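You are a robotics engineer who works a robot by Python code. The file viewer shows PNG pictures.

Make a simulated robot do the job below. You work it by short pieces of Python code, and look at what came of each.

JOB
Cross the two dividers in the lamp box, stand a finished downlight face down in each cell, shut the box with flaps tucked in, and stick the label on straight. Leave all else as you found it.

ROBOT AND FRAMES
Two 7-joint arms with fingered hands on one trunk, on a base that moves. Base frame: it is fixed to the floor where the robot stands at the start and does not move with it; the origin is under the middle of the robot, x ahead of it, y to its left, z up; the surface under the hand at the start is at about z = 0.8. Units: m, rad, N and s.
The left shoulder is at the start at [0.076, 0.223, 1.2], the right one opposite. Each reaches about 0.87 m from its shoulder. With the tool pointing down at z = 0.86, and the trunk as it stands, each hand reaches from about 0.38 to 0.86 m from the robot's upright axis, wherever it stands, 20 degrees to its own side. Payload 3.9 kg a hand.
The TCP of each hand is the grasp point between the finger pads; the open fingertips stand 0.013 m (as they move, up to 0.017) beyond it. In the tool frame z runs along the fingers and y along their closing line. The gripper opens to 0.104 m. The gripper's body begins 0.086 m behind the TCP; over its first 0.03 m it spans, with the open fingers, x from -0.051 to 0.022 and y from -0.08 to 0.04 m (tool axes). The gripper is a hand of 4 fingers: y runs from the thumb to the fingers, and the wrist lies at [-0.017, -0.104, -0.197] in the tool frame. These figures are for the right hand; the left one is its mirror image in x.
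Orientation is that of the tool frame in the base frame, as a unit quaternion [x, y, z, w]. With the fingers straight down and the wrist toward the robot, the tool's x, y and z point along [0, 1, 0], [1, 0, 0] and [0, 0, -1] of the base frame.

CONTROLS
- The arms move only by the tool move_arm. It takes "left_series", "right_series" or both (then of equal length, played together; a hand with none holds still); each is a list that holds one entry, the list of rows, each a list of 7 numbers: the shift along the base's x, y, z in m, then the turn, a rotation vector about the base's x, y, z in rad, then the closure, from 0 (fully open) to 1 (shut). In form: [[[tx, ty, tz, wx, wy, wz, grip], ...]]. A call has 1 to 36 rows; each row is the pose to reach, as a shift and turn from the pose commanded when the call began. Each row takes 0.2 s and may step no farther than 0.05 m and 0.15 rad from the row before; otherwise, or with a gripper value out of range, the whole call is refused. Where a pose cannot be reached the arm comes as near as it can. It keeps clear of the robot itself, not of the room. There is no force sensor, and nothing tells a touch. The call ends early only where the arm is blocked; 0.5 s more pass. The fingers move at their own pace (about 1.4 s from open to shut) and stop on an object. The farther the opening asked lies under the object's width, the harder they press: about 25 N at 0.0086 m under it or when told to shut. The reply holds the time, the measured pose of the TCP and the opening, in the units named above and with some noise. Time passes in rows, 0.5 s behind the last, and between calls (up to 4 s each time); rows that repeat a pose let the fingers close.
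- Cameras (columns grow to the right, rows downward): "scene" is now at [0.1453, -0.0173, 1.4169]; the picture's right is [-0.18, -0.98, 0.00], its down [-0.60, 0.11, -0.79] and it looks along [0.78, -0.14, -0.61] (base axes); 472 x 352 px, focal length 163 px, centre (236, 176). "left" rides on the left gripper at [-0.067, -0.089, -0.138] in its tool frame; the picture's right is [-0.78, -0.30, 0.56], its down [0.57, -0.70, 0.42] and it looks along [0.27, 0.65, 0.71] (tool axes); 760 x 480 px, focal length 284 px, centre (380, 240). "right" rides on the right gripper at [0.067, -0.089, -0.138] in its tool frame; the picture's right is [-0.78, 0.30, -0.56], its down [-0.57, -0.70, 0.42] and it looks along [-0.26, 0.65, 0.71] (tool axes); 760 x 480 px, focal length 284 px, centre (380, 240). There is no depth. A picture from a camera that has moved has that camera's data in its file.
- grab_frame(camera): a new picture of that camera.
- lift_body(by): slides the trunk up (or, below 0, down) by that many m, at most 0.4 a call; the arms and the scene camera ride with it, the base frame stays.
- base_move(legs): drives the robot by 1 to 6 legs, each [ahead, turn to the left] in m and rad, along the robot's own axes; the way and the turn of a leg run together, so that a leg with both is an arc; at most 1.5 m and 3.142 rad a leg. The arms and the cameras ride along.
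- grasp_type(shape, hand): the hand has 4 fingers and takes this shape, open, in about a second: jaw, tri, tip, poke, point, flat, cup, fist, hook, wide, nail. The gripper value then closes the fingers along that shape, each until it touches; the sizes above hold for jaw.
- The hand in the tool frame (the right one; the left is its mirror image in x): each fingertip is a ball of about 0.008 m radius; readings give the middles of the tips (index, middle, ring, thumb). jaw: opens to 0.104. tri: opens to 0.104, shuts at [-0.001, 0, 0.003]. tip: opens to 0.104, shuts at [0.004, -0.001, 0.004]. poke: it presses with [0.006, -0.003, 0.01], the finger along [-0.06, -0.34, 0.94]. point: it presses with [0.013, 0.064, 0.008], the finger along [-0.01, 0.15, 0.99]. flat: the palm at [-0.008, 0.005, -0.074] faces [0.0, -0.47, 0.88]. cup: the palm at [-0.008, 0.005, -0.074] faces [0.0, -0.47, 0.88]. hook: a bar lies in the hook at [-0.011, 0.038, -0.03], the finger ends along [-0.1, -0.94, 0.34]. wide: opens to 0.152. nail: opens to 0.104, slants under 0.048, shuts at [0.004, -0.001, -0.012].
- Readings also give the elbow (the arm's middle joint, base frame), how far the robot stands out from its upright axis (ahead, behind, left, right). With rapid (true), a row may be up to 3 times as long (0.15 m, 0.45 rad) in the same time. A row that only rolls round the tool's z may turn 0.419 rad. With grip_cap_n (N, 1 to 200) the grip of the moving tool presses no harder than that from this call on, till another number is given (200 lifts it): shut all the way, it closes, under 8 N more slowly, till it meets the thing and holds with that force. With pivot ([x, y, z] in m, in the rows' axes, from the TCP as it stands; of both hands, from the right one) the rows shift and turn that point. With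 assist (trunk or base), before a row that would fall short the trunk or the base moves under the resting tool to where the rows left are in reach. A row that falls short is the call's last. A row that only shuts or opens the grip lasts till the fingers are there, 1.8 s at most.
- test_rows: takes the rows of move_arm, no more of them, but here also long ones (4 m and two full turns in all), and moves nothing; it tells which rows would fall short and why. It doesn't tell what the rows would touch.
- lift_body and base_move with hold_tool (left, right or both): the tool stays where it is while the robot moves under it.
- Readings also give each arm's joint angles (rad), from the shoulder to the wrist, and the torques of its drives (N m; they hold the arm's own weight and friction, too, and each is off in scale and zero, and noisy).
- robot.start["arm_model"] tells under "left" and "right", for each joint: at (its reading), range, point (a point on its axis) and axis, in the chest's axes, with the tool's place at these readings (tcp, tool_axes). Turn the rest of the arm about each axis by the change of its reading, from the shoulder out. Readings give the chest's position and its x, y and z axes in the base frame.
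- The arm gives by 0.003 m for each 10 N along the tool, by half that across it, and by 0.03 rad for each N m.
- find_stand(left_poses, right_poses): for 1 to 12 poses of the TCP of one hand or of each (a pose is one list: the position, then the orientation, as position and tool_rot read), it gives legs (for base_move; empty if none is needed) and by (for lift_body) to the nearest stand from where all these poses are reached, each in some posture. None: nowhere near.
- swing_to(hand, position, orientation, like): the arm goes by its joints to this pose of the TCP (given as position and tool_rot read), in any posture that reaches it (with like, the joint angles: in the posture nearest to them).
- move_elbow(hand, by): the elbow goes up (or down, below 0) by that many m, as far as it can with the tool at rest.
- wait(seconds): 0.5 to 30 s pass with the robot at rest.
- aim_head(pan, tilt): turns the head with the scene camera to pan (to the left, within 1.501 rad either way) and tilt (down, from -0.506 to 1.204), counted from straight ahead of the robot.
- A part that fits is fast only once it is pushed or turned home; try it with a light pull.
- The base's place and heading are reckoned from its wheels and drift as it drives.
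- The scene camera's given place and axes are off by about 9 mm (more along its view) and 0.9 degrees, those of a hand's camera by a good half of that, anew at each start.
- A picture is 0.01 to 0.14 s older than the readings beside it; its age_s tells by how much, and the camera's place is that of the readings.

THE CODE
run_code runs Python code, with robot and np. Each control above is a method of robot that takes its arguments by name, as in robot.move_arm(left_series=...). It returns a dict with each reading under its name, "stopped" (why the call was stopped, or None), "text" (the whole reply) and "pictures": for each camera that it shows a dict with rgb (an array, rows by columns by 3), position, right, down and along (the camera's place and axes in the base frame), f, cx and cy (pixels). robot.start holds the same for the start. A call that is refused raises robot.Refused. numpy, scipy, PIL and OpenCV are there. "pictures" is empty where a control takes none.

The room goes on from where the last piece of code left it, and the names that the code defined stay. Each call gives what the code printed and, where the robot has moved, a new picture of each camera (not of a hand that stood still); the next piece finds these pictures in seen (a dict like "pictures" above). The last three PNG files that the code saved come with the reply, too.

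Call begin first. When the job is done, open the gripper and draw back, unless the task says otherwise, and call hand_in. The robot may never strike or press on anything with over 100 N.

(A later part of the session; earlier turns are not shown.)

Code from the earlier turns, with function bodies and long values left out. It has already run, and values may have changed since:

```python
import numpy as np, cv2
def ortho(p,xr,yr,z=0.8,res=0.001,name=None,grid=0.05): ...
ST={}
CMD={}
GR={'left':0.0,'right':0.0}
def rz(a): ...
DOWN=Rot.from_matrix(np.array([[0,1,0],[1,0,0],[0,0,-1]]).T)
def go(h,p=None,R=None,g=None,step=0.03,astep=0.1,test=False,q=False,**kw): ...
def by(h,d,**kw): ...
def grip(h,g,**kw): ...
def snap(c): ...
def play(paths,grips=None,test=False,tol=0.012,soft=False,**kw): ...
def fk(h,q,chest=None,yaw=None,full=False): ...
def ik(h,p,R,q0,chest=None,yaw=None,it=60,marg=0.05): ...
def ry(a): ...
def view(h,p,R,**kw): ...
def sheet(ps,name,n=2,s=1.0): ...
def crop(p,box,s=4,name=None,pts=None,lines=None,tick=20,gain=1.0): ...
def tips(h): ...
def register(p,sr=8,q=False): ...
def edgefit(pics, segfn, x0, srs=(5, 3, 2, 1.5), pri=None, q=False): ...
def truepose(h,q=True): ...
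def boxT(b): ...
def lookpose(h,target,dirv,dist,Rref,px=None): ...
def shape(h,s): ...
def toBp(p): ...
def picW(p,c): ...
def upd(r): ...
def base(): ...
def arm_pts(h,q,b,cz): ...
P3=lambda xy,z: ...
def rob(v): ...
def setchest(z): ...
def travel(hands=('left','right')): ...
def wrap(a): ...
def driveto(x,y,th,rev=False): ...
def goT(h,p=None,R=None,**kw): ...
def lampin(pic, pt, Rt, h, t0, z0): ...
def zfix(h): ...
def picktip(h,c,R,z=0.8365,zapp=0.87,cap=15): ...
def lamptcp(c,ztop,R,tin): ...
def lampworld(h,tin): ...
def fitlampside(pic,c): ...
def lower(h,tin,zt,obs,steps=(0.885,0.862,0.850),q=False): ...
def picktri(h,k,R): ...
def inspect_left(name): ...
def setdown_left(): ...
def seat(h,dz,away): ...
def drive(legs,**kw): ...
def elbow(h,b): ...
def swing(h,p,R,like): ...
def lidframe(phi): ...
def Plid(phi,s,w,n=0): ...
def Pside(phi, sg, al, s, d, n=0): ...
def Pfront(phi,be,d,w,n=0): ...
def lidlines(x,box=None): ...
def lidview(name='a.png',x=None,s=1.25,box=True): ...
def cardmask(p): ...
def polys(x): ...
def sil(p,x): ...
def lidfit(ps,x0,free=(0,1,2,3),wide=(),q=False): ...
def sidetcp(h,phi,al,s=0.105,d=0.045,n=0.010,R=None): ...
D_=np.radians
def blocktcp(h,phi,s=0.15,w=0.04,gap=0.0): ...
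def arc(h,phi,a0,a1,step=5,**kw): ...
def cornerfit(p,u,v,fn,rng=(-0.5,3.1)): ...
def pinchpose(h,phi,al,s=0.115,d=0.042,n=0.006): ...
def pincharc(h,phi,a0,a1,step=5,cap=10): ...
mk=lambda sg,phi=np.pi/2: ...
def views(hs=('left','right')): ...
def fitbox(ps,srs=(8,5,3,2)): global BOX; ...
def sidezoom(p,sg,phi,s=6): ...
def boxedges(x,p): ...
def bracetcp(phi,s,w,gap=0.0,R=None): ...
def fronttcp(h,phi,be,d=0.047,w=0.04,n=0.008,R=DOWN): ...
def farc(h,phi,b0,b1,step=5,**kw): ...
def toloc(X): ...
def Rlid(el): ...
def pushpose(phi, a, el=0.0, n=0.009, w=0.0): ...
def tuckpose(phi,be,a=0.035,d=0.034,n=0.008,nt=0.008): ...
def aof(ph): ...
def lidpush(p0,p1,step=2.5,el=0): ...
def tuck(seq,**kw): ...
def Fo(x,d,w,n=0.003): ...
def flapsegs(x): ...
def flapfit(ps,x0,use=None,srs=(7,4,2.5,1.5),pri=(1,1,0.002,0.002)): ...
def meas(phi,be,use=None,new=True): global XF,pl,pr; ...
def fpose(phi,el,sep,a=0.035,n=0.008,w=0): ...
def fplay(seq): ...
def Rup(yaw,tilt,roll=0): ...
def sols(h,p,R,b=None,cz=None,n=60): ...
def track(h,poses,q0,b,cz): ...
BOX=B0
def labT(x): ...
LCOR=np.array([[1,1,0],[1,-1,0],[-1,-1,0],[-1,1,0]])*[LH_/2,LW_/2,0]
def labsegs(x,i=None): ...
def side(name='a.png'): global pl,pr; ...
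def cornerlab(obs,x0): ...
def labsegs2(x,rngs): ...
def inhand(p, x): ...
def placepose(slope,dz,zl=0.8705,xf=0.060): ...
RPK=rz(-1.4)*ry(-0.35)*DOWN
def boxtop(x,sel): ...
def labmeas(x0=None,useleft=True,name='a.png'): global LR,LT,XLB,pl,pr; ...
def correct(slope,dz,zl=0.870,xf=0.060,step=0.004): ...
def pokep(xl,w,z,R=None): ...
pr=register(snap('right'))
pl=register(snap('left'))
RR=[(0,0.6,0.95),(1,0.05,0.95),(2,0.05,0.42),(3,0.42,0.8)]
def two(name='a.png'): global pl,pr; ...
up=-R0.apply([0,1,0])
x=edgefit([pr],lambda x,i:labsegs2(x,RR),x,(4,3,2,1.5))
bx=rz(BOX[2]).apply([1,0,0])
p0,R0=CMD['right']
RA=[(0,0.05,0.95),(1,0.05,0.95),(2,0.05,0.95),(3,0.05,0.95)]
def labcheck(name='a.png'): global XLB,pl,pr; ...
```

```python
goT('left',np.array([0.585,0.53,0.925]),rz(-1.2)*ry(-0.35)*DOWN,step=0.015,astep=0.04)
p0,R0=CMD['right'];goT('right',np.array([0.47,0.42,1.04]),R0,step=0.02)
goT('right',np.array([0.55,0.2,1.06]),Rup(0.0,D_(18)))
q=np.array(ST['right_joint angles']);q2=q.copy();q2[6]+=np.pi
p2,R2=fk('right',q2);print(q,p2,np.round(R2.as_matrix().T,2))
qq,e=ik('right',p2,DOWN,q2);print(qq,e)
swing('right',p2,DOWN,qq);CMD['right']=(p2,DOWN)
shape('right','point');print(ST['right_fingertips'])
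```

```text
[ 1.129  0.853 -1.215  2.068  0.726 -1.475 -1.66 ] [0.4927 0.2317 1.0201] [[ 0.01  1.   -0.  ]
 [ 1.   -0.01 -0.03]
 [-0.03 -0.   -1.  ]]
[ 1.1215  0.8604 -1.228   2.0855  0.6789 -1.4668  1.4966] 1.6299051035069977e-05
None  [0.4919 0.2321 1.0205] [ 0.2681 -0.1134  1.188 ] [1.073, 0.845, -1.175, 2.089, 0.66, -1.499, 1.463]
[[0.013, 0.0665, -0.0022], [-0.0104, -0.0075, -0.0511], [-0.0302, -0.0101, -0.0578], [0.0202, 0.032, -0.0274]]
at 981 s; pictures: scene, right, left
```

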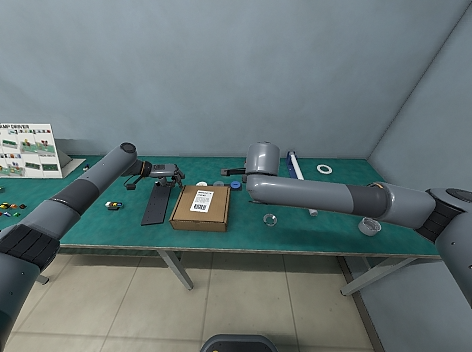

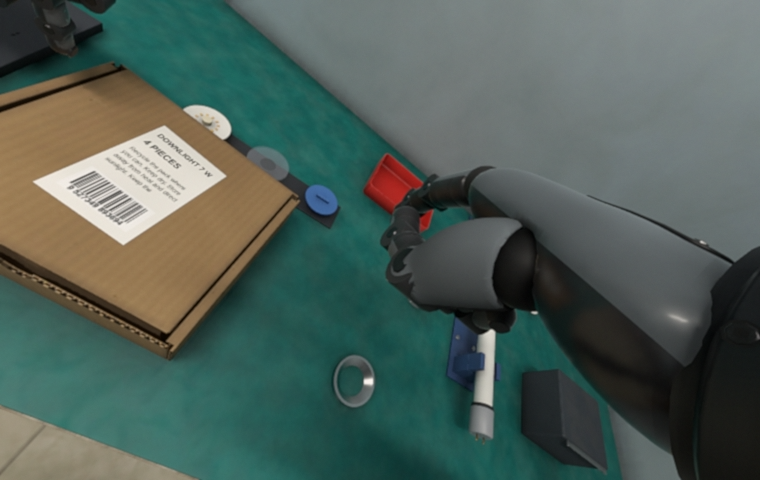

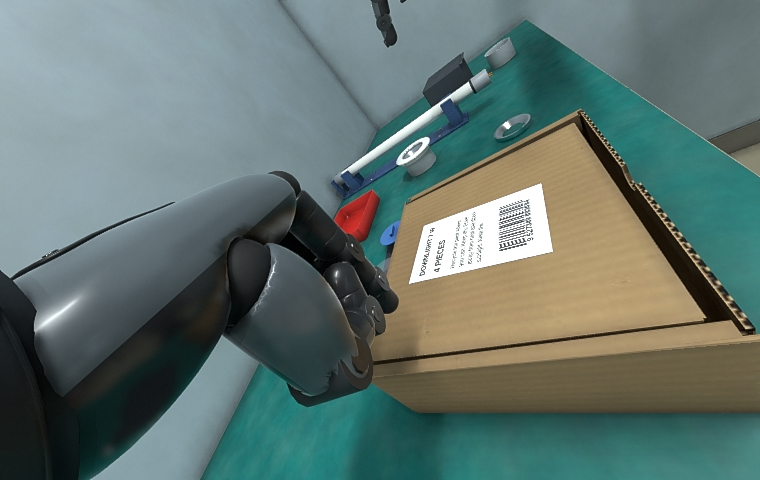

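```python
shape('right','flat');upd(robot.wait(seconds=1.5));print(ST['right_fingertips'],GR)
RFL=rz(0.0)*DOWN
FT=np.array(ST['right_fingertips'][1])
def flatp(xl,w,z,R=None):
    R=RFL if R is None else R
    return boxT(BOX)(np.array([xl,w,z]))-R.apply(FT)
p=flatp(-0.036,0.025,0.90);print(p,go('right',p,RFL,test=True)[:200])
def labL(x0,rngs=None,q=True,srs=(5,3,2,1.5)):
    # planar fit of the label on the lid from the left camera
    global pl
    pl=register(snap('left'),q=True)
    def full(y):
        c=boxT(BOX)(np.array([y[0],y[1],0.8706+0.029*(y[0]-0.006)]));return np.r_[c,BOX[2]+y[2],-0.029,0]
    y=edgefit([pl],lambda y,i:labsegs2(full(y),rngs or RA),x0,srs,q=q);return y
YL=labL([0.0096,0.0024,D_(-4.7)],q=False);print(YL[:2],np.degrees(YL[2]))
```

```text
[[0.0162, 0.0955, -0.0244], [-0.0108, 0.1007, -0.0128], [-0.0389, 0.0971, -0.0242], [0.0417, 0.0564, -0.0465]] {'left': 0.0, 'right': 0.0}
[0.4009 0.4682 0.8872] every row is in reach
edgefit n 89 med 0.16 inl 1.0
[0.0099 0.0024] -3.9761181428790047
at 984 s; pictures: scene, right
```

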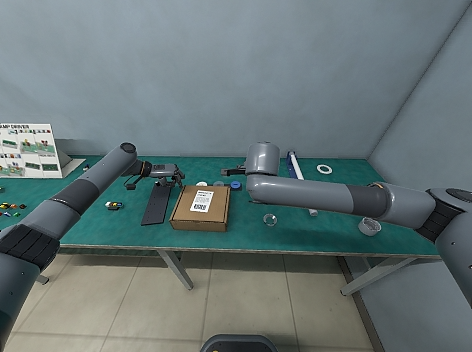

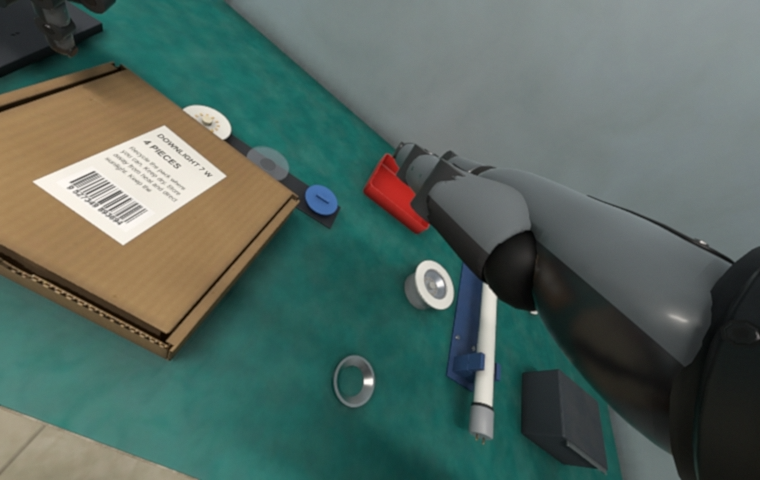

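```python
goT('right',flatp(-0.036,0.025,0.95),RFL,astep=0.05)
goT('right',flatp(-0.036,0.028,0.884),RFL,step=0.008)
upd(robot.wait(seconds=1.0));print(ST['right_fingertips'],toloc(tips('right')[1]),ST['right_joint angles'])
pt,Rt,pr=truepose('right');print(toloc(pt+Rt.apply(ST['right_fingertips'][1])))
RM=[(0,0.05,0.95),(1,0.05,0.6),(3,0.05,0.95)]
YL=labL(YL,RM,q=False);print(YL[:2],np.degrees(YL[2]))
crop(pl,(390,110,630,310),5,'a.png',gain=1.2)
```

```text
[[0.0172, 0.0959, -0.0249], [-0.0109, 0.1016, -0.0155], [-0.0389, 0.0971, -0.0242], [0.0417, 0.0564, -0.0465]] [-0.0339  0.0284  0.887 ] [1.129, 0.03, -1.546, 1.443, 0.457, -1.484, 1.812]
[-0.0344  0.028   0.8873]
edgefit n 61 med 0.07 inl 1.0
[0.01   0.0024] -3.775763248189012
at 990 s; pictures: scene, right, a.png
```

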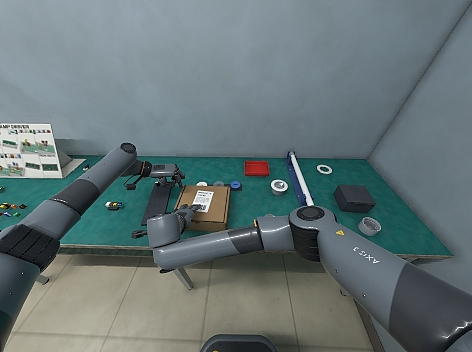

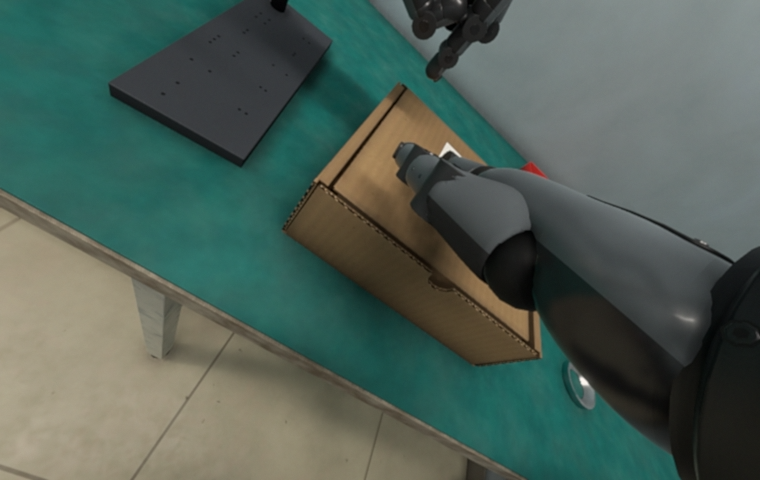

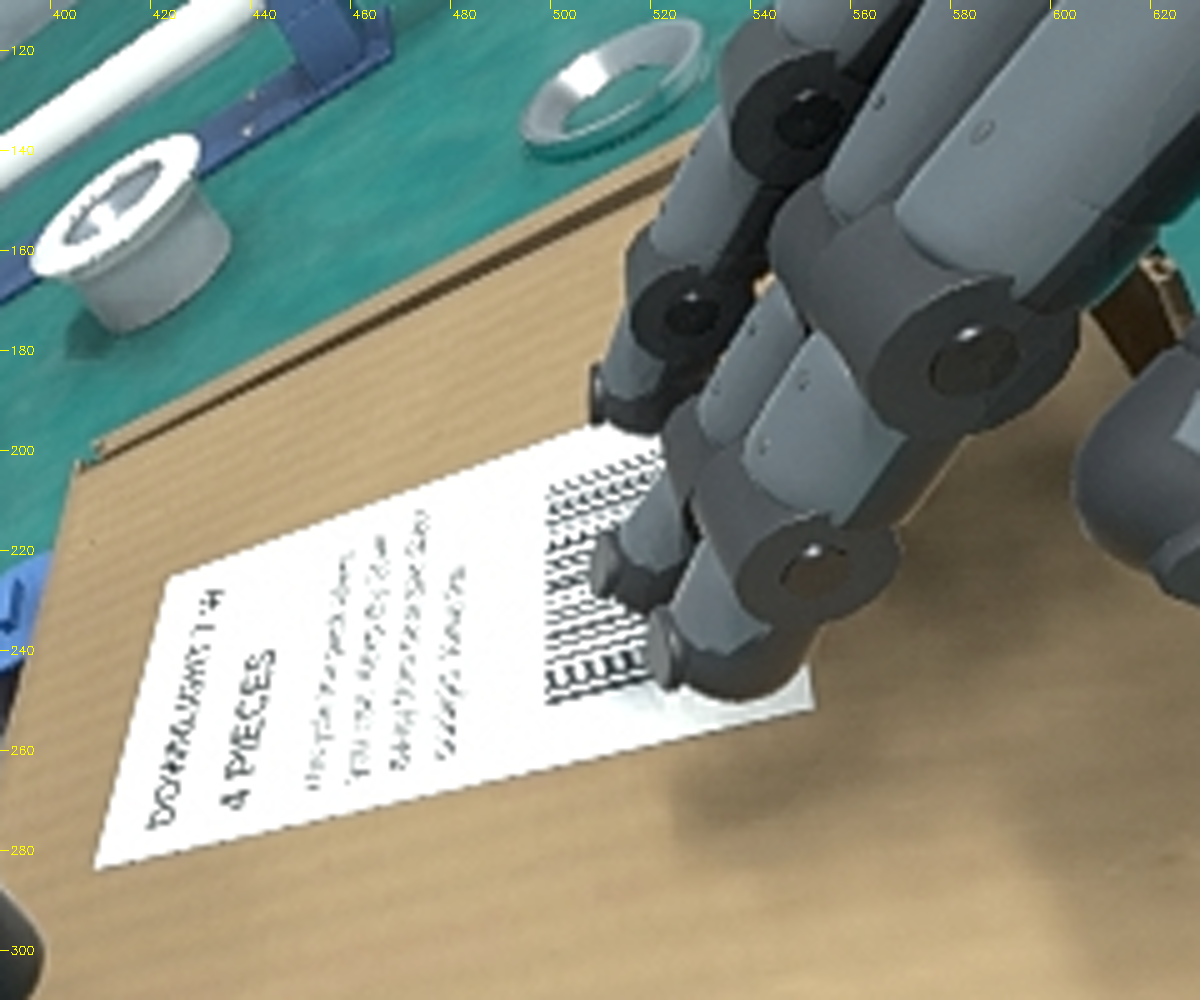

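```python
PL0=dict(pl)
def labfix(x0):
    p=dict(PL0);p['rgb']=snap('left')['rgb']
    def full(y):
        c=boxT(BOX)(np.array([y[0],y[1],0.8706+0.029*(y[0]-0.006)]));return np.r_[c,BOX[2]+y[2],-0.029,0]
    return edgefit([p],lambda y,i:labsegs2(full(y),[(0,0.05,0.95),(1,0.05,0.5),(3,0.05,0.95)]),x0,(4,2.5,1.5),q=True)
Y0=labfix(YL);print(Y0[:2]*1000,np.degrees(Y0[2]))
by_=rz(BOX[2]).apply([0,1,0])
p0=CMD['right'][0]+[0,0,-0.006]+0.004*by_
goT('right',p0,RFL,step=0.002)
f0=np.array(ST['right_fingertips'][1]);Y=Y0
for k in range(1,25):
    play({'right':[(p0+[0,0,-0.0003*k]-0.002*k*by_,RFL)]})
    Y=labfix(Y);d=np.array(ST['right_fingertips'][1])-f0
    print(k,toloc(tips('right')[1]),'defl mm',(d*1000).round(1),'label',((Y-Y0)[:2]*1000).round(2),np.degrees(Y[2]-Y0[2]).round(2))
    if abs(Y[1]-Y0[1])>0.0004 or abs(Y[2]-Y0[2])>D_(0.4) or np.linalg.norm(d)>0.0012: break
```

```text
[9.7929 2.3898] -3.761232034763486
1 [-0.036   0.0327  0.8766] defl mm [ 1.  -2.3 -0.4] label [0.16 0.74] 0.59
at 992 s; pictures: scene, right
```

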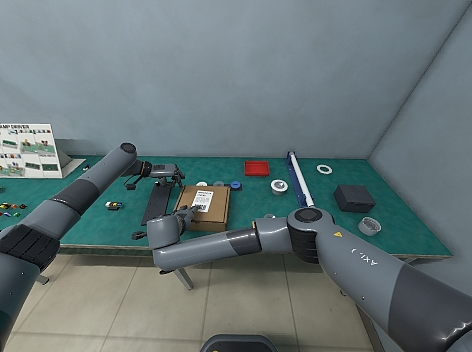

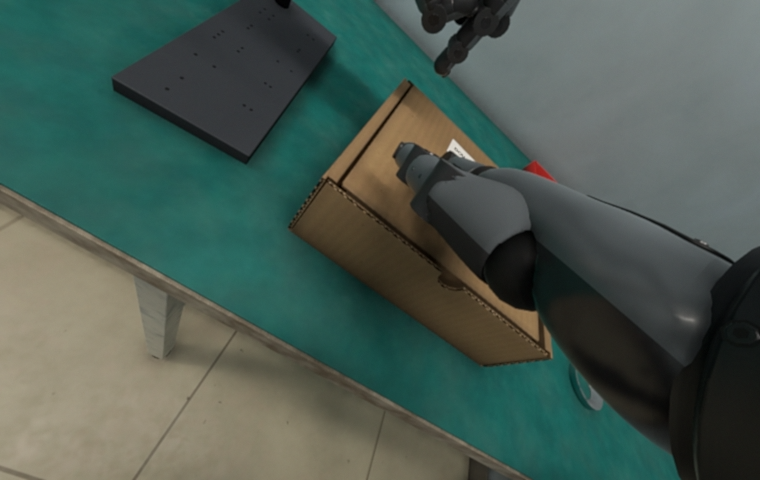

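```python
print(f0,ST['right_fingertips'],ST['right_position'],CMD['right'][0])
p=snap('left')
d=np.abs(p['rgb'].astype(int)-PL0['rgb'].astype(int)).clip(0,60)*4
sheet([crop(p,(380,100,740,360),2.6,gain=1.2),crop({'rgb':d.astype(np.uint8)},(380,100,740,360),2.6)],'a.png')
```

```text
[-0.0113  0.1024 -0.0137] [[0.0172, 0.0959, -0.0249], [-0.0103, 0.1001, -0.0141], [-0.0389, 0.0971, -0.0242], [0.0417, 0.0564, -0.0465]] [0.4015 0.4747 0.8629] [0.401  0.4732 0.8649]
at 992 s; pictures: a.png
```

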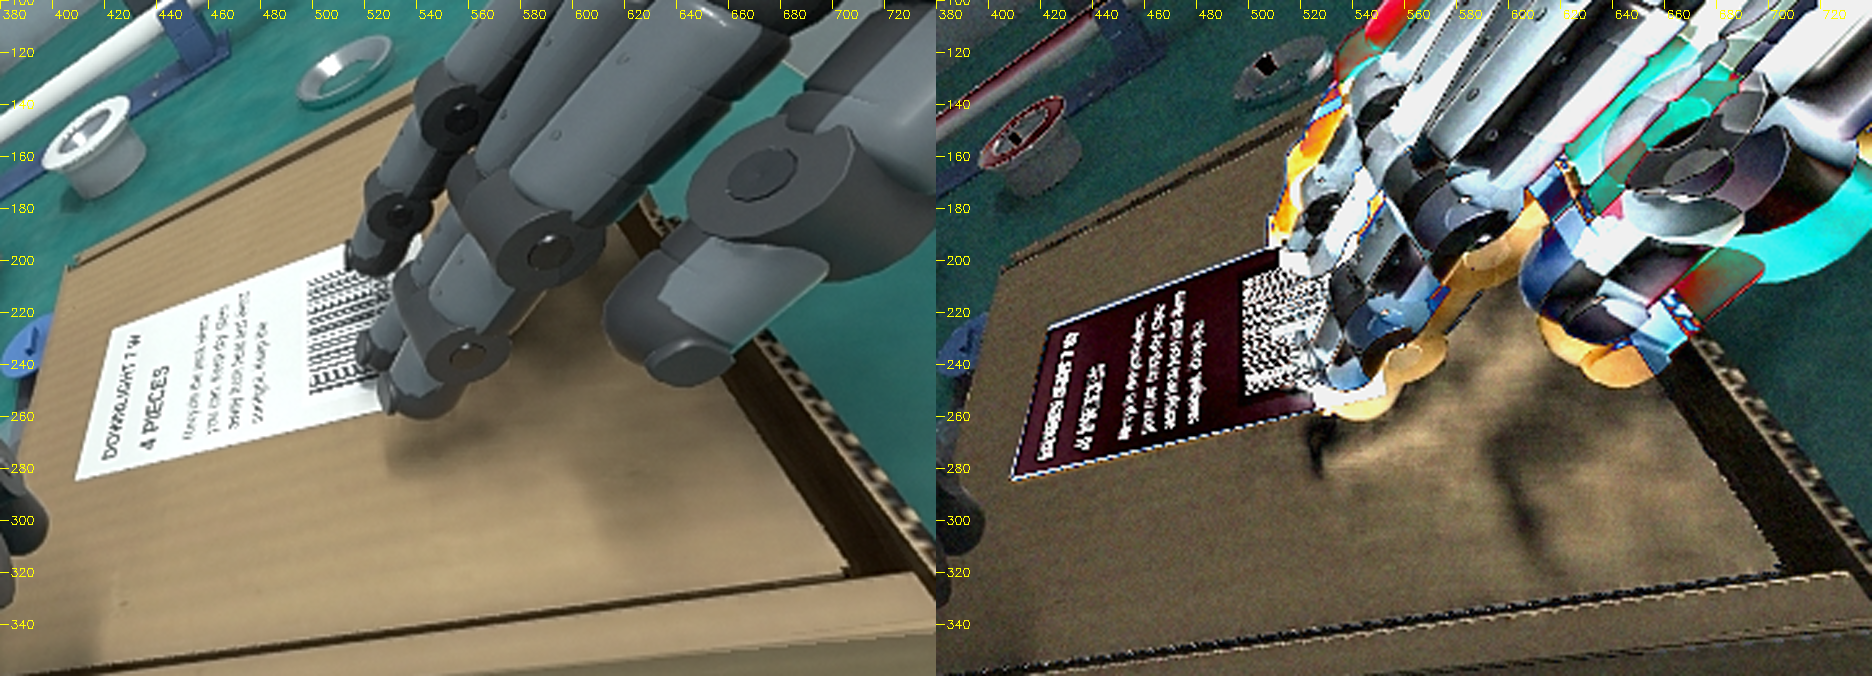

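```python
p0=CMD['right'][0].copy()
for k in range(1,12):
    play({'right':[(p0-0.0015*k*by_,RFL)]})
    Y=labfix(Y);d=np.array(ST['right_fingertips'][1])-f0
    print(k,toloc(tips('right')[1]),'defl mm',(d*1000).round(1),'label',((Y-Y0)[:2]*1000).round(2),np.degrees(Y[2]-Y0[2]).round(2))
    if Y[2]-Y0[2]>D_(3.9) or Y[2]-Y0[2]<D_(-1.0): break
```

```text
1 [-0.0361  0.0297  0.8775] defl mm [ 1.  -2.3 -0.4] label [0.45 0.71] 0.48
2 [-0.0364  0.0282  0.8779] defl mm [ 1.1 -2.   0.1] label [0.4  0.68] 0.48
3 [-0.034   0.0276  0.8791] defl mm [ 0.8  0.4 -1.2] label [0.45 0.66] 0.56
4 [-0.0335  0.0253  0.8795] defl mm [ 0.8  0.4 -1.2] label [0.39 0.69] 0.5
5 [-0.0326  0.0236  0.8784] defl mm [ 0.8  0.4 -1.2] label [0.43 0.67] 0.55
6 [-0.0342  0.0211  0.8807] defl mm [ 0.2 -0.8 -1.7] label [0.43 0.7 ] 0.53
7 [-0.0335  0.0204  0.8796] defl mm [ 0.2 -0.8 -1.7] label [0.4  0.62] 0.56
8 [-0.035   0.0186  0.8773] defl mm [ 0.3 -2.7  1.4] label [0.4  0.64] 0.53
9 [-0.0383  0.0176  0.8767] defl mm [ 0.3 -2.7  1.4] label [0.42 0.71] 0.53
10 [-0.0346  0.0174  0.8799] defl mm [ 0.5 -0.6 -1.3] label [0.44 0.68] 0.51
11 [-0.0343  0.0145  0.8767] defl mm [ 0.6 -0.9 -0.1] label [0.44 0.55] 0.54
at 999 s; pictures: scene, right
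```

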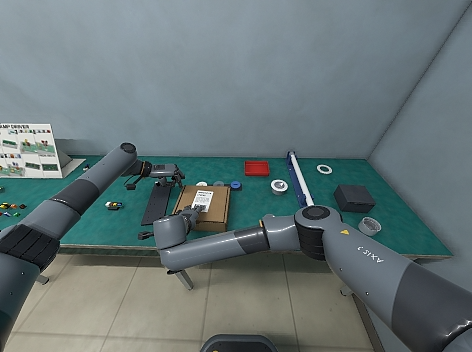

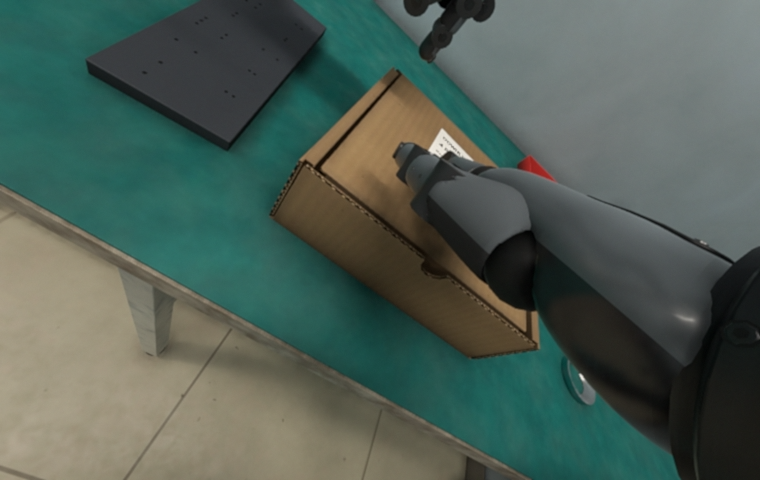

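```python
by('right',[0,0,0.02],step=0.004)
Y=labfix(Y);print('label',((Y-Y0)[:2]*1000).round(2),np.degrees(Y[2]-Y0[2]).round(2))
goT('right',np.array([0.50,0.33,0.99]),DOWN)
shape('right','jaw');grip('right',0.9)
TV=lookpose('right',(0.545,0.432,0.87),(0.3,0.15,-1),0.24,DOWN,(230,250));print(TV[0])
pv=view('right',*TV,astep=0.06)
labcheck()
```

```text
right pos [0.401  0.4559 0.8852] err mm [ 0.4 -0.8  0.3] roterr [-0.002  0.004  0.006] w 0.0961 t 1000.2
label [0.51 0.6 ] 0.57
right pos [0.501  0.3324 0.9887] err mm [ 1.   2.4 -1.3] roterr [-0.002  0.004  0.006] w 0.0114 t 1005.5
[0.5482 0.3363 0.9481]
edgefit n 150 med 0.02 inl 0.96
edgefit n 119 med 0.03 inl 1.0
[ 0.5376  0.4326 -0.0192] 
 [[ 0.0694  0.0369  0.8719]
 [ 0.0638 -0.0394  0.8734]
 [-0.0494 -0.0312  0.8696]
 [-0.0437  0.0451  0.8681]] yaw rel deg -4.18 slope,roll [-1.9 -1.1]
at 1007 s; pictures: scene, right, a.png
```

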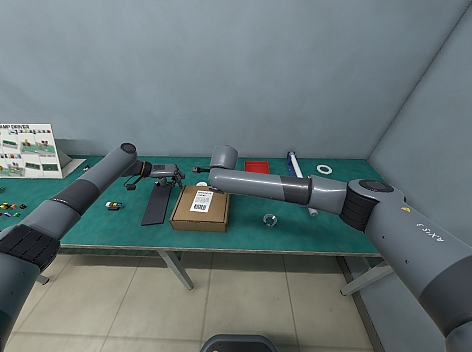

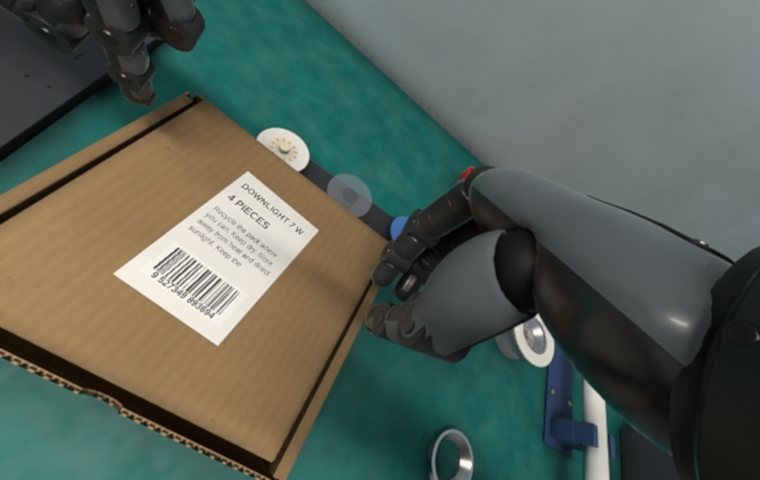

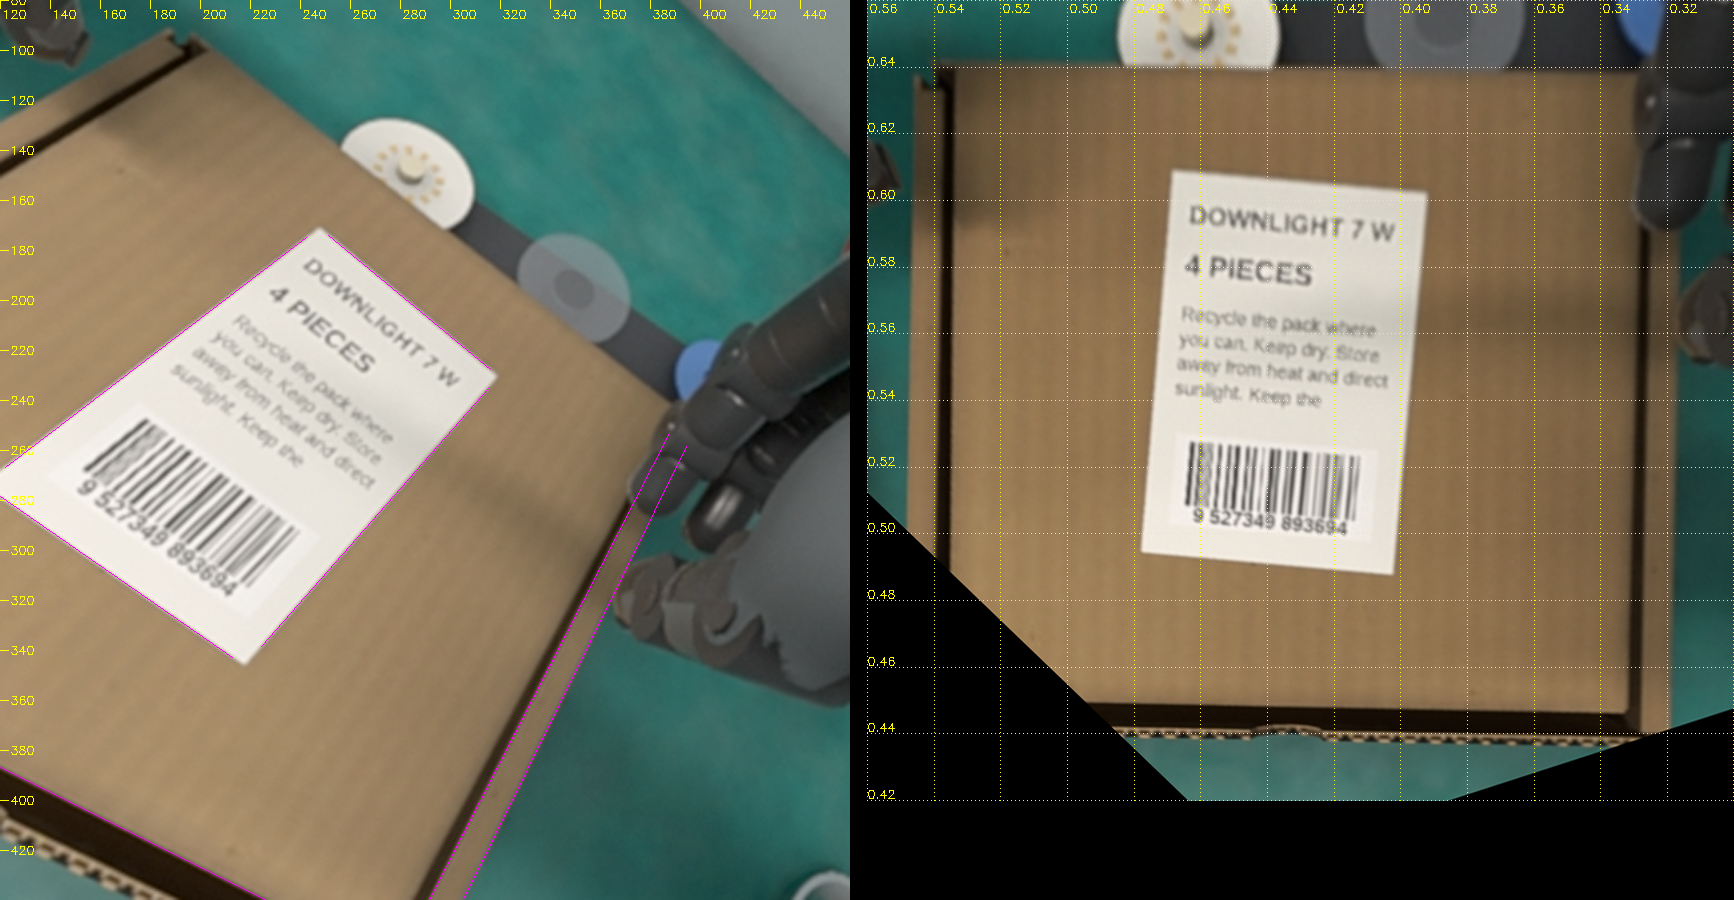

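```python
goT('right',np.array([0.45,0.40,0.97]),DOWN,astep=0.06)
shape('right','flat');upd(robot.wait(seconds=1.5));print(ST['right_fingertips'])
FT=np.array([-0.0108,0.101,-0.0145])
goT('right',flatp(-0.036,0.058,0.92),RFL)
goT('right',flatp(-0.036,0.058,0.882),RFL,step=0.006)
pl=register(snap('left'),q=True);PL0=dict(pl)
def labfix(x0):
    p=dict(PL0);p['rgb']=snap('left')['rgb']
    def full(y):
        c=boxT(BOX)(np.array([y[0],y[1],0.8706+0.029*(y[0]-0.006)]));return np.r_[c,BOX[2]+y[2],-0.029,0]
    return edgefit([p],lambda y,i:labsegs2(full(y),[(0,0.05,0.95),(1,0.05,0.7),(3,0.4,0.95)]),x0,(4,2.5,1.5),q=True)
Y0=labfix(Y);print(Y0[:2]*1000,np.degrees(Y0[2]))
for z in(0.880,0.878,0.8765,0.875):
    play({'right':[(flatp(-0.036,0.058,z),RFL)]*2})
    print(z,ST['right_fingertips'][1],toloc(tips('right')[1]),np.degrees(labfix(Y0)[2]).round(2))
crop(snap('left'),(390,130,650,330),4.5,'a.png',gain=1.2)
```

```text
[[0.0174, 0.0946, -0.0238], [-0.0106, 0.1062, -0.02], [-0.0395, 0.0959, -0.0242], [0.0414, 0.056, -0.047]]
[10.1377  3.0079] -3.433206812994368
0.88 [-0.0106, 0.1062, -0.02] [-0.0302  0.0565  0.8841] -3.44
0.878 [-0.0106, 0.1062, -0.02] [-0.0305  0.0565  0.8824] -3.56
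0.8765 [-0.0106, 0.1062, -0.02] [-0.0293  0.0589  0.8803] -3.58
0.875 [-0.0106, 0.1062, -0.02] [-0.0296  0.0568  0.88  ] -3.47
at 1016 s; pictures: scene, right, a.png
```

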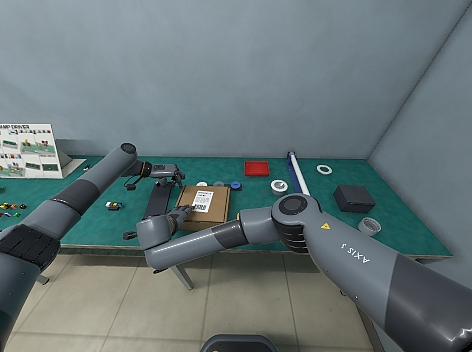

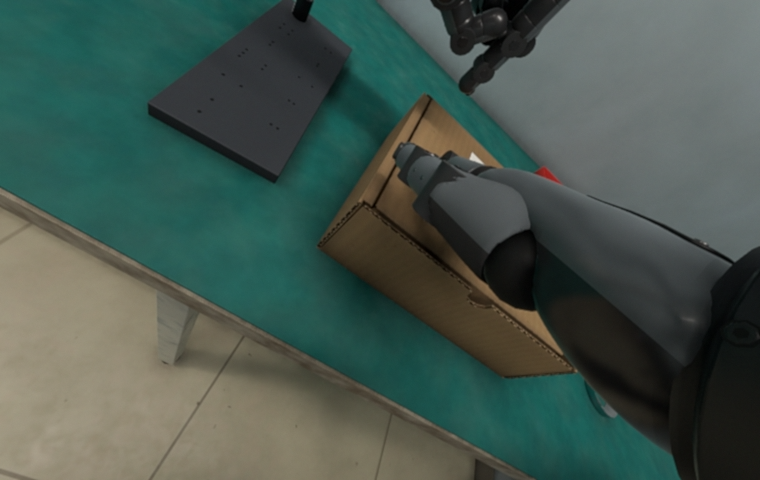

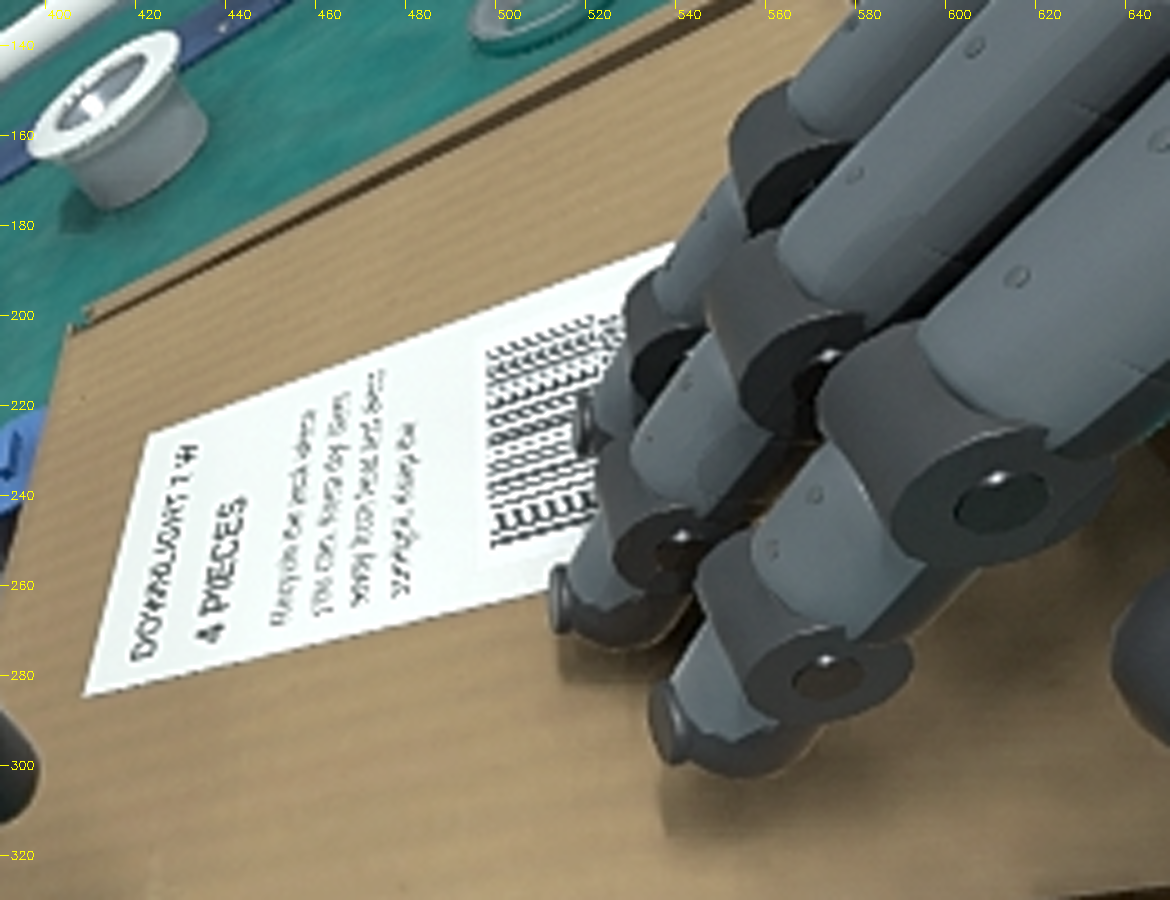

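```python
f0=np.array(ST['right_fingertips'][1]);p0=CMD['right'][0]+[-0.005,0,0]
play({'right':[(p0,RFL)]*2})
for k in range(1,9):
    play({'right':[(p0+[0,0,-0.0007*k],RFL)]*2})
    d=np.array(ST['right_fingertips'][1])-f0
    print(k,(d*1000).round(1),toloc(tips('right')[1]),ST['right_fingertips'][2],np.degrees(labfix(Y0)[2]).round(2))
    if np.linalg.norm(d)>0.0006: break
crop(snap('left'),(390,130,650,330),4.5,'a.png',gain=1.2)
```

```text
1 [0. 0. 0.] [-0.0351  0.0568  0.8791] [-0.0395, 0.0959, -0.0242] -3.53
2 [0. 0. 0.] [-0.0349  0.0585  0.8784] [-0.0395, 0.0959, -0.0242] -3.49
3 [0. 0. 0.] [-0.0348  0.0579  0.8782] [-0.0395, 0.0959, -0.0242] -3.48
4 [0. 0. 0.] [-0.035   0.058   0.8782] [-0.0395, 0.0959, -0.0242] -3.59
5 [0. 0. 0.] [-0.0366  0.0572  0.8775] [-0.0395, 0.0959, -0.0242] -3.58
6 [0. 0. 0.] [-0.0341  0.0578  0.8753] [-0.0395, 0.0959, -0.0242] -3.56
7 [0. 0. 0.] [-0.0353  0.059   0.8755] [-0.0395, 0.0959, -0.0242] -3.99
8 [-0.7 -0.6  2.3] [-0.0358  0.0583  0.8736] [-0.0395, 0.0959, -0.0242] -4.0
at 1021 s; pictures: scene, right, a.png
```

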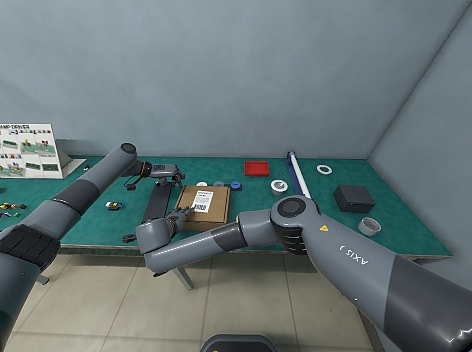

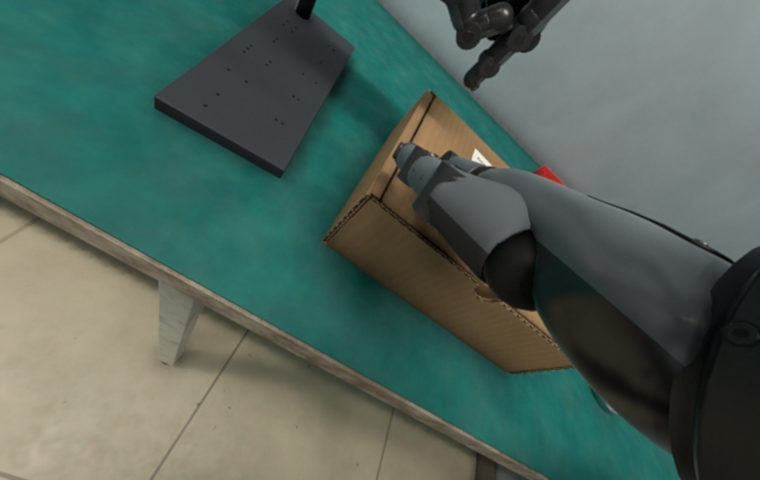

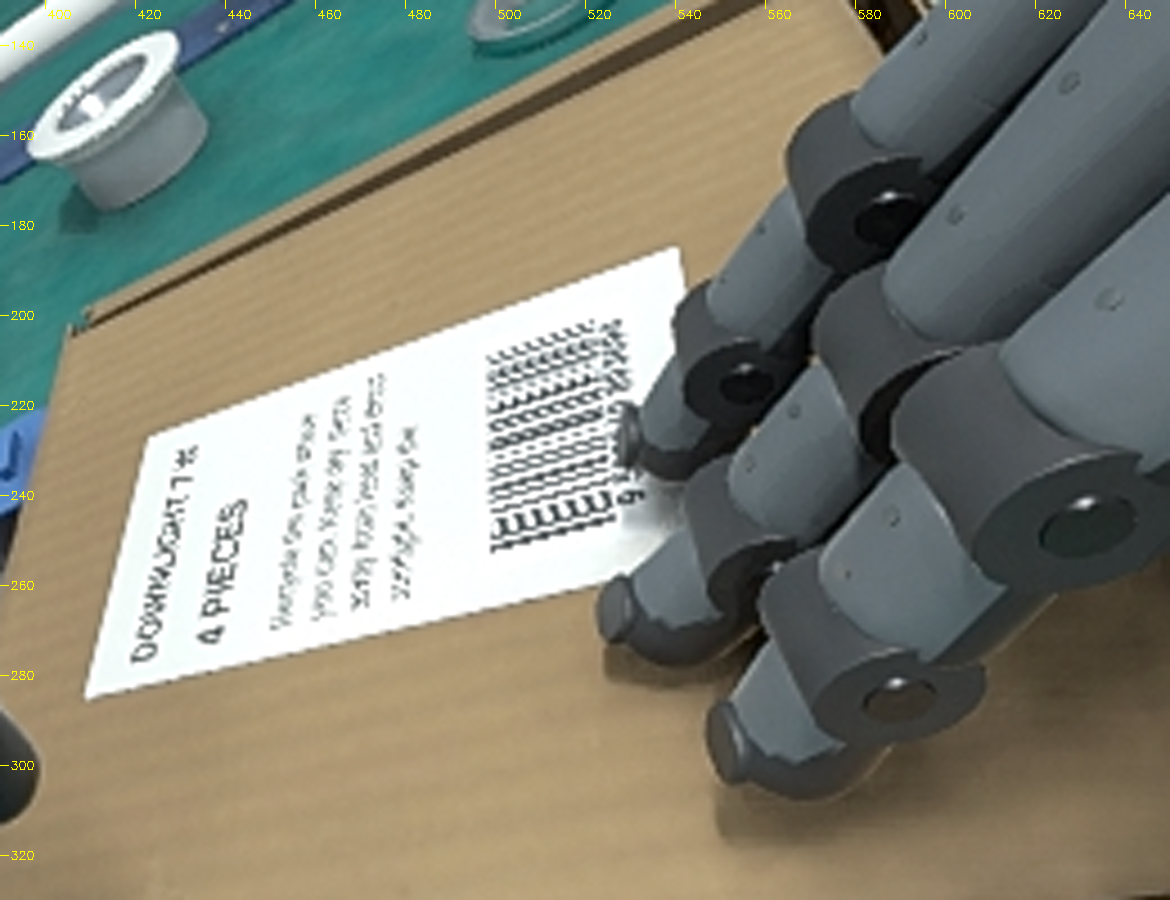

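```python
p0=CMD['right'][0]+[0,0,0.0005];Y0=labfix(Y0);Y=Y0
for k in range(1,14):
    play({'right':[(p0-0.0015*k*by_,RFL)]*2})
    Y=labfix(Y);d=np.array(ST['right_fingertips'][1])-f0
    print(k,toloc(tips('right')[1]),'defl mm',(d*1000).round(1),'label',((Y-Y0)[:2]*1000).round(2),np.degrees(Y[2]-Y0[2]).round(2))
    if abs(Y[2]-Y0[2])>D_(1.0) or abs(Y[1]-Y0[1])>0.0015: break
p=snap('left')
d=np.abs(p['rgb'].astype(int)-PL0['rgb'].astype(int)).clip(0,60)*4
sheet([crop(p,(380,100,740,360),2.6,gain=1.2),crop({'rgb':d.astype(np.uint8)},(380,100,740,360),2.6)],'a.png')
```

```text
1 [-0.0355  0.0567  0.8746] defl mm [-0.7 -0.6  2.3] label [ 0.1  -0.22] -0.01
2 [-0.033   0.0565  0.8759] defl mm [-0.5  1.1 -1.1] label [-0.02 -0.2 ] -0.01
3 [-0.0348  0.054   0.8763] defl mm [-0.5 -0.2  0.1] label [-0.01 -0.28] 0.02
4 [-0.0349  0.0531  0.8756] defl mm [-0.5 -0.2  0.1] label [ 0.06 -0.34] 0.01
5 [-0.0372  0.0502  0.8751] defl mm [-0.4 -1.7  0.4] label [ 0.05 -0.22] -0.01
6 [-0.0348  0.0488  0.8756] defl mm [ 0.1 -0.3 -0.6] label [-0.03 -0.34] -0.02
7 [-0.0349  0.0481  0.8751] defl mm [-0.5 -0.7  0.9] label [ 0.02 -0.27] 0.01
8 [-0.0359  0.0458  0.8746] defl mm [-0.5 -0.7  0.9] label [ 0.22 -0.52] 0.04
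9 [-0.0337  0.0441  0.8754] defl mm [-0.5 -0.7  0.9] label [ 0.04 -0.27] 0.04
10 [-0.036   0.0425  0.8751] defl mm [-0.3 -1.2 -0.2] label [ 0.03 -0.13] 0.02
11 [-0.036   0.0413  0.8757] defl mm [-0.4 -0.2  1.9] label [ 0.14 -0.19] -0.09
12 [-0.0358  0.0404  0.8733] defl mm [-0.3 -1.   1.7] label [ 0.1  -0.21] 0.01
13 [-0.0336  0.0376  0.8756] defl mm [-0.3  0.  -0.1] label [-0.01 -0.22] -0.02
at 1032 s; pictures: scene, right, a.png
```

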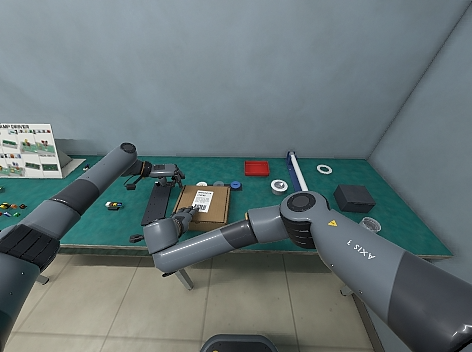

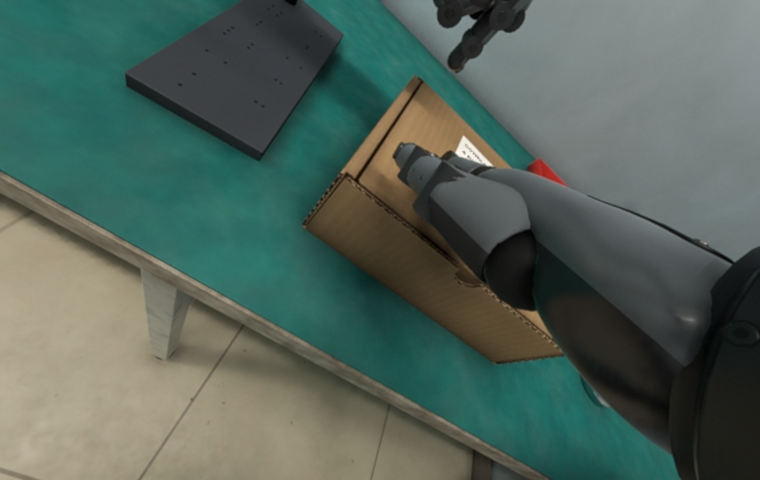

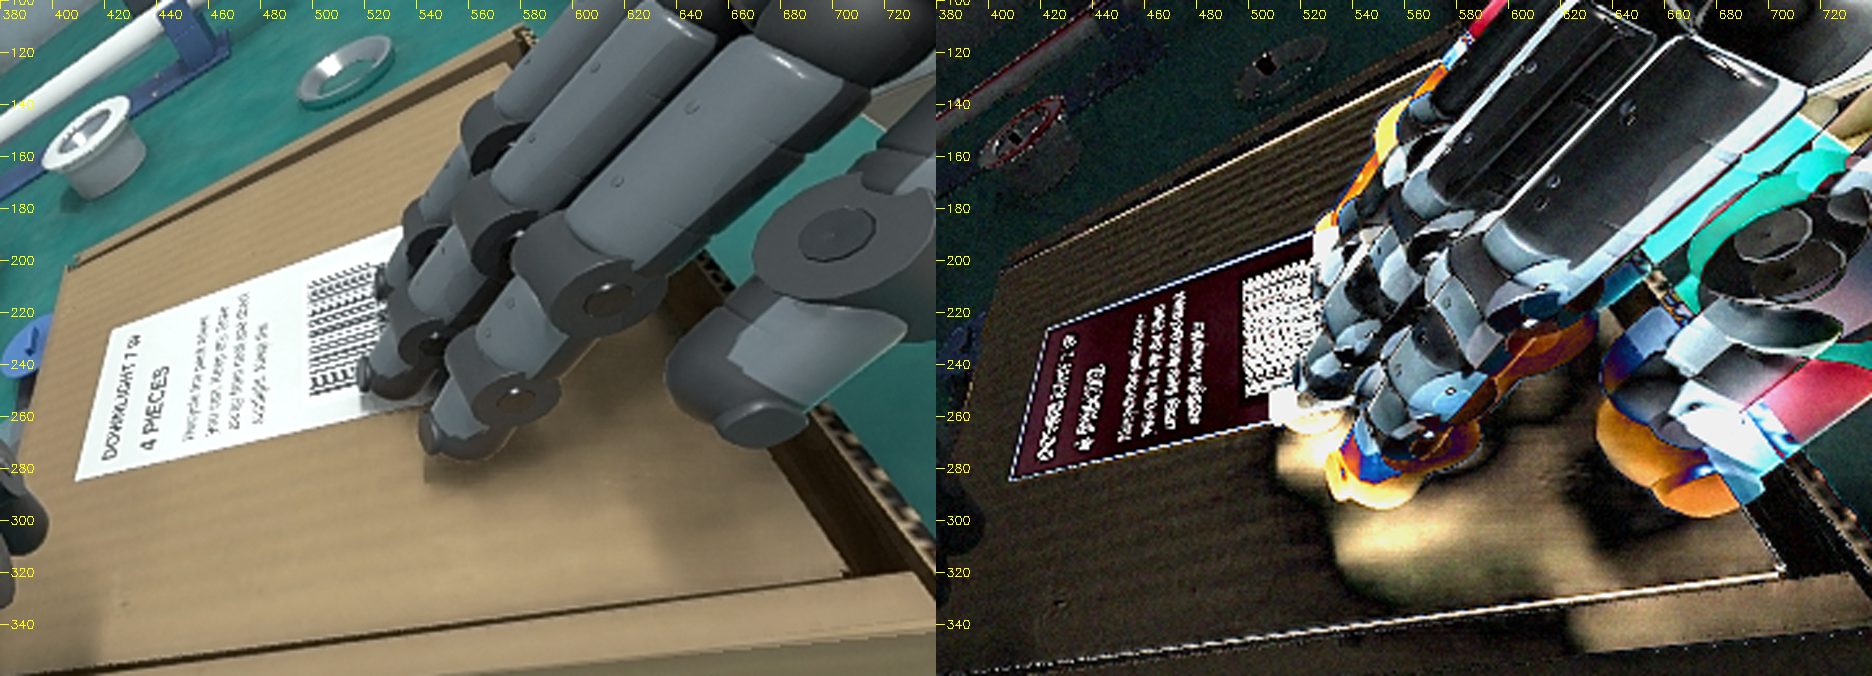

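```python
p0=CMD['right'][0]+[0,0,-0.002]
play({'right':[(p0+[0,0,0.001],RFL),(p0,RFL),(p0,RFL)]})
Y0=labfix(Y);Y=Y0;print(ST['right_fingertips'],toloc(tips('right')[1]),np.degrees(Y0[2]))
ref=snap('left')
for k in range(1,7):
    play({'right':[(p0-0.0015*k*by_,RFL)]*2})
    Y=labfix(Y);d=np.array(ST['right_fingertips'][1])-f0
    print(k,toloc(tips('right')[1]),'defl mm',(d*1000).round(1),'label',((Y-Y0)[:2]*1000).round(2),np.degrees(Y[2]-Y0[2]).round(2))
    if abs(Y[2]-Y0[2])>D_(1.0) or abs(Y[1]-Y0[1])>0.0015: break
p=snap('left')
d=np.abs(p['rgb'].astype(int)-ref['rgb'].astype(int)).clip(0,60)*4
sheet([crop(p,(380,100,740,360),2.6,gain=1.2),crop({'rgb':d.astype(np.uint8)},(380,100,740,360),2.6)],'a.png')
```

```text
[[0.0174, 0.0946, -0.0238], [-0.0106, 0.1064, -0.0195], [-0.0395, 0.0959, -0.0242], [0.0409, 0.0557, -0.0471]] [-0.0354  0.0379  0.8762] -3.986001365200932
1 [-0.0338  0.0364  0.8769] defl mm [-0.9  1.  -0.9] label [ 0.21 -0.14] 0.02
2 [-0.036   0.0338  0.874 ] defl mm [-0.6 -0.7  0.5] label [ 0.14 -0.07] -0.06
3 [-0.0362  0.034   0.8746] defl mm [-0.6 -0.7  0.5] label [ 0.18 -0.1 ] -0.04
4 [-0.0348  0.0331  0.8757] defl mm [-0.4 -0.6  0.9] label [ 0.18 -0.14] -0.02
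5 [-0.0355  0.0321  0.8736] defl mm [-0.4 -0.6  0.9] label [ 0.24 -0.17] 0.04
6 [-0.0357  0.0308  0.8742] defl mm [-0.4 -0.6  0.9] label [ 0.17 -0.03] 0.0
at 1037 s; pictures: scene, right, a.png
```

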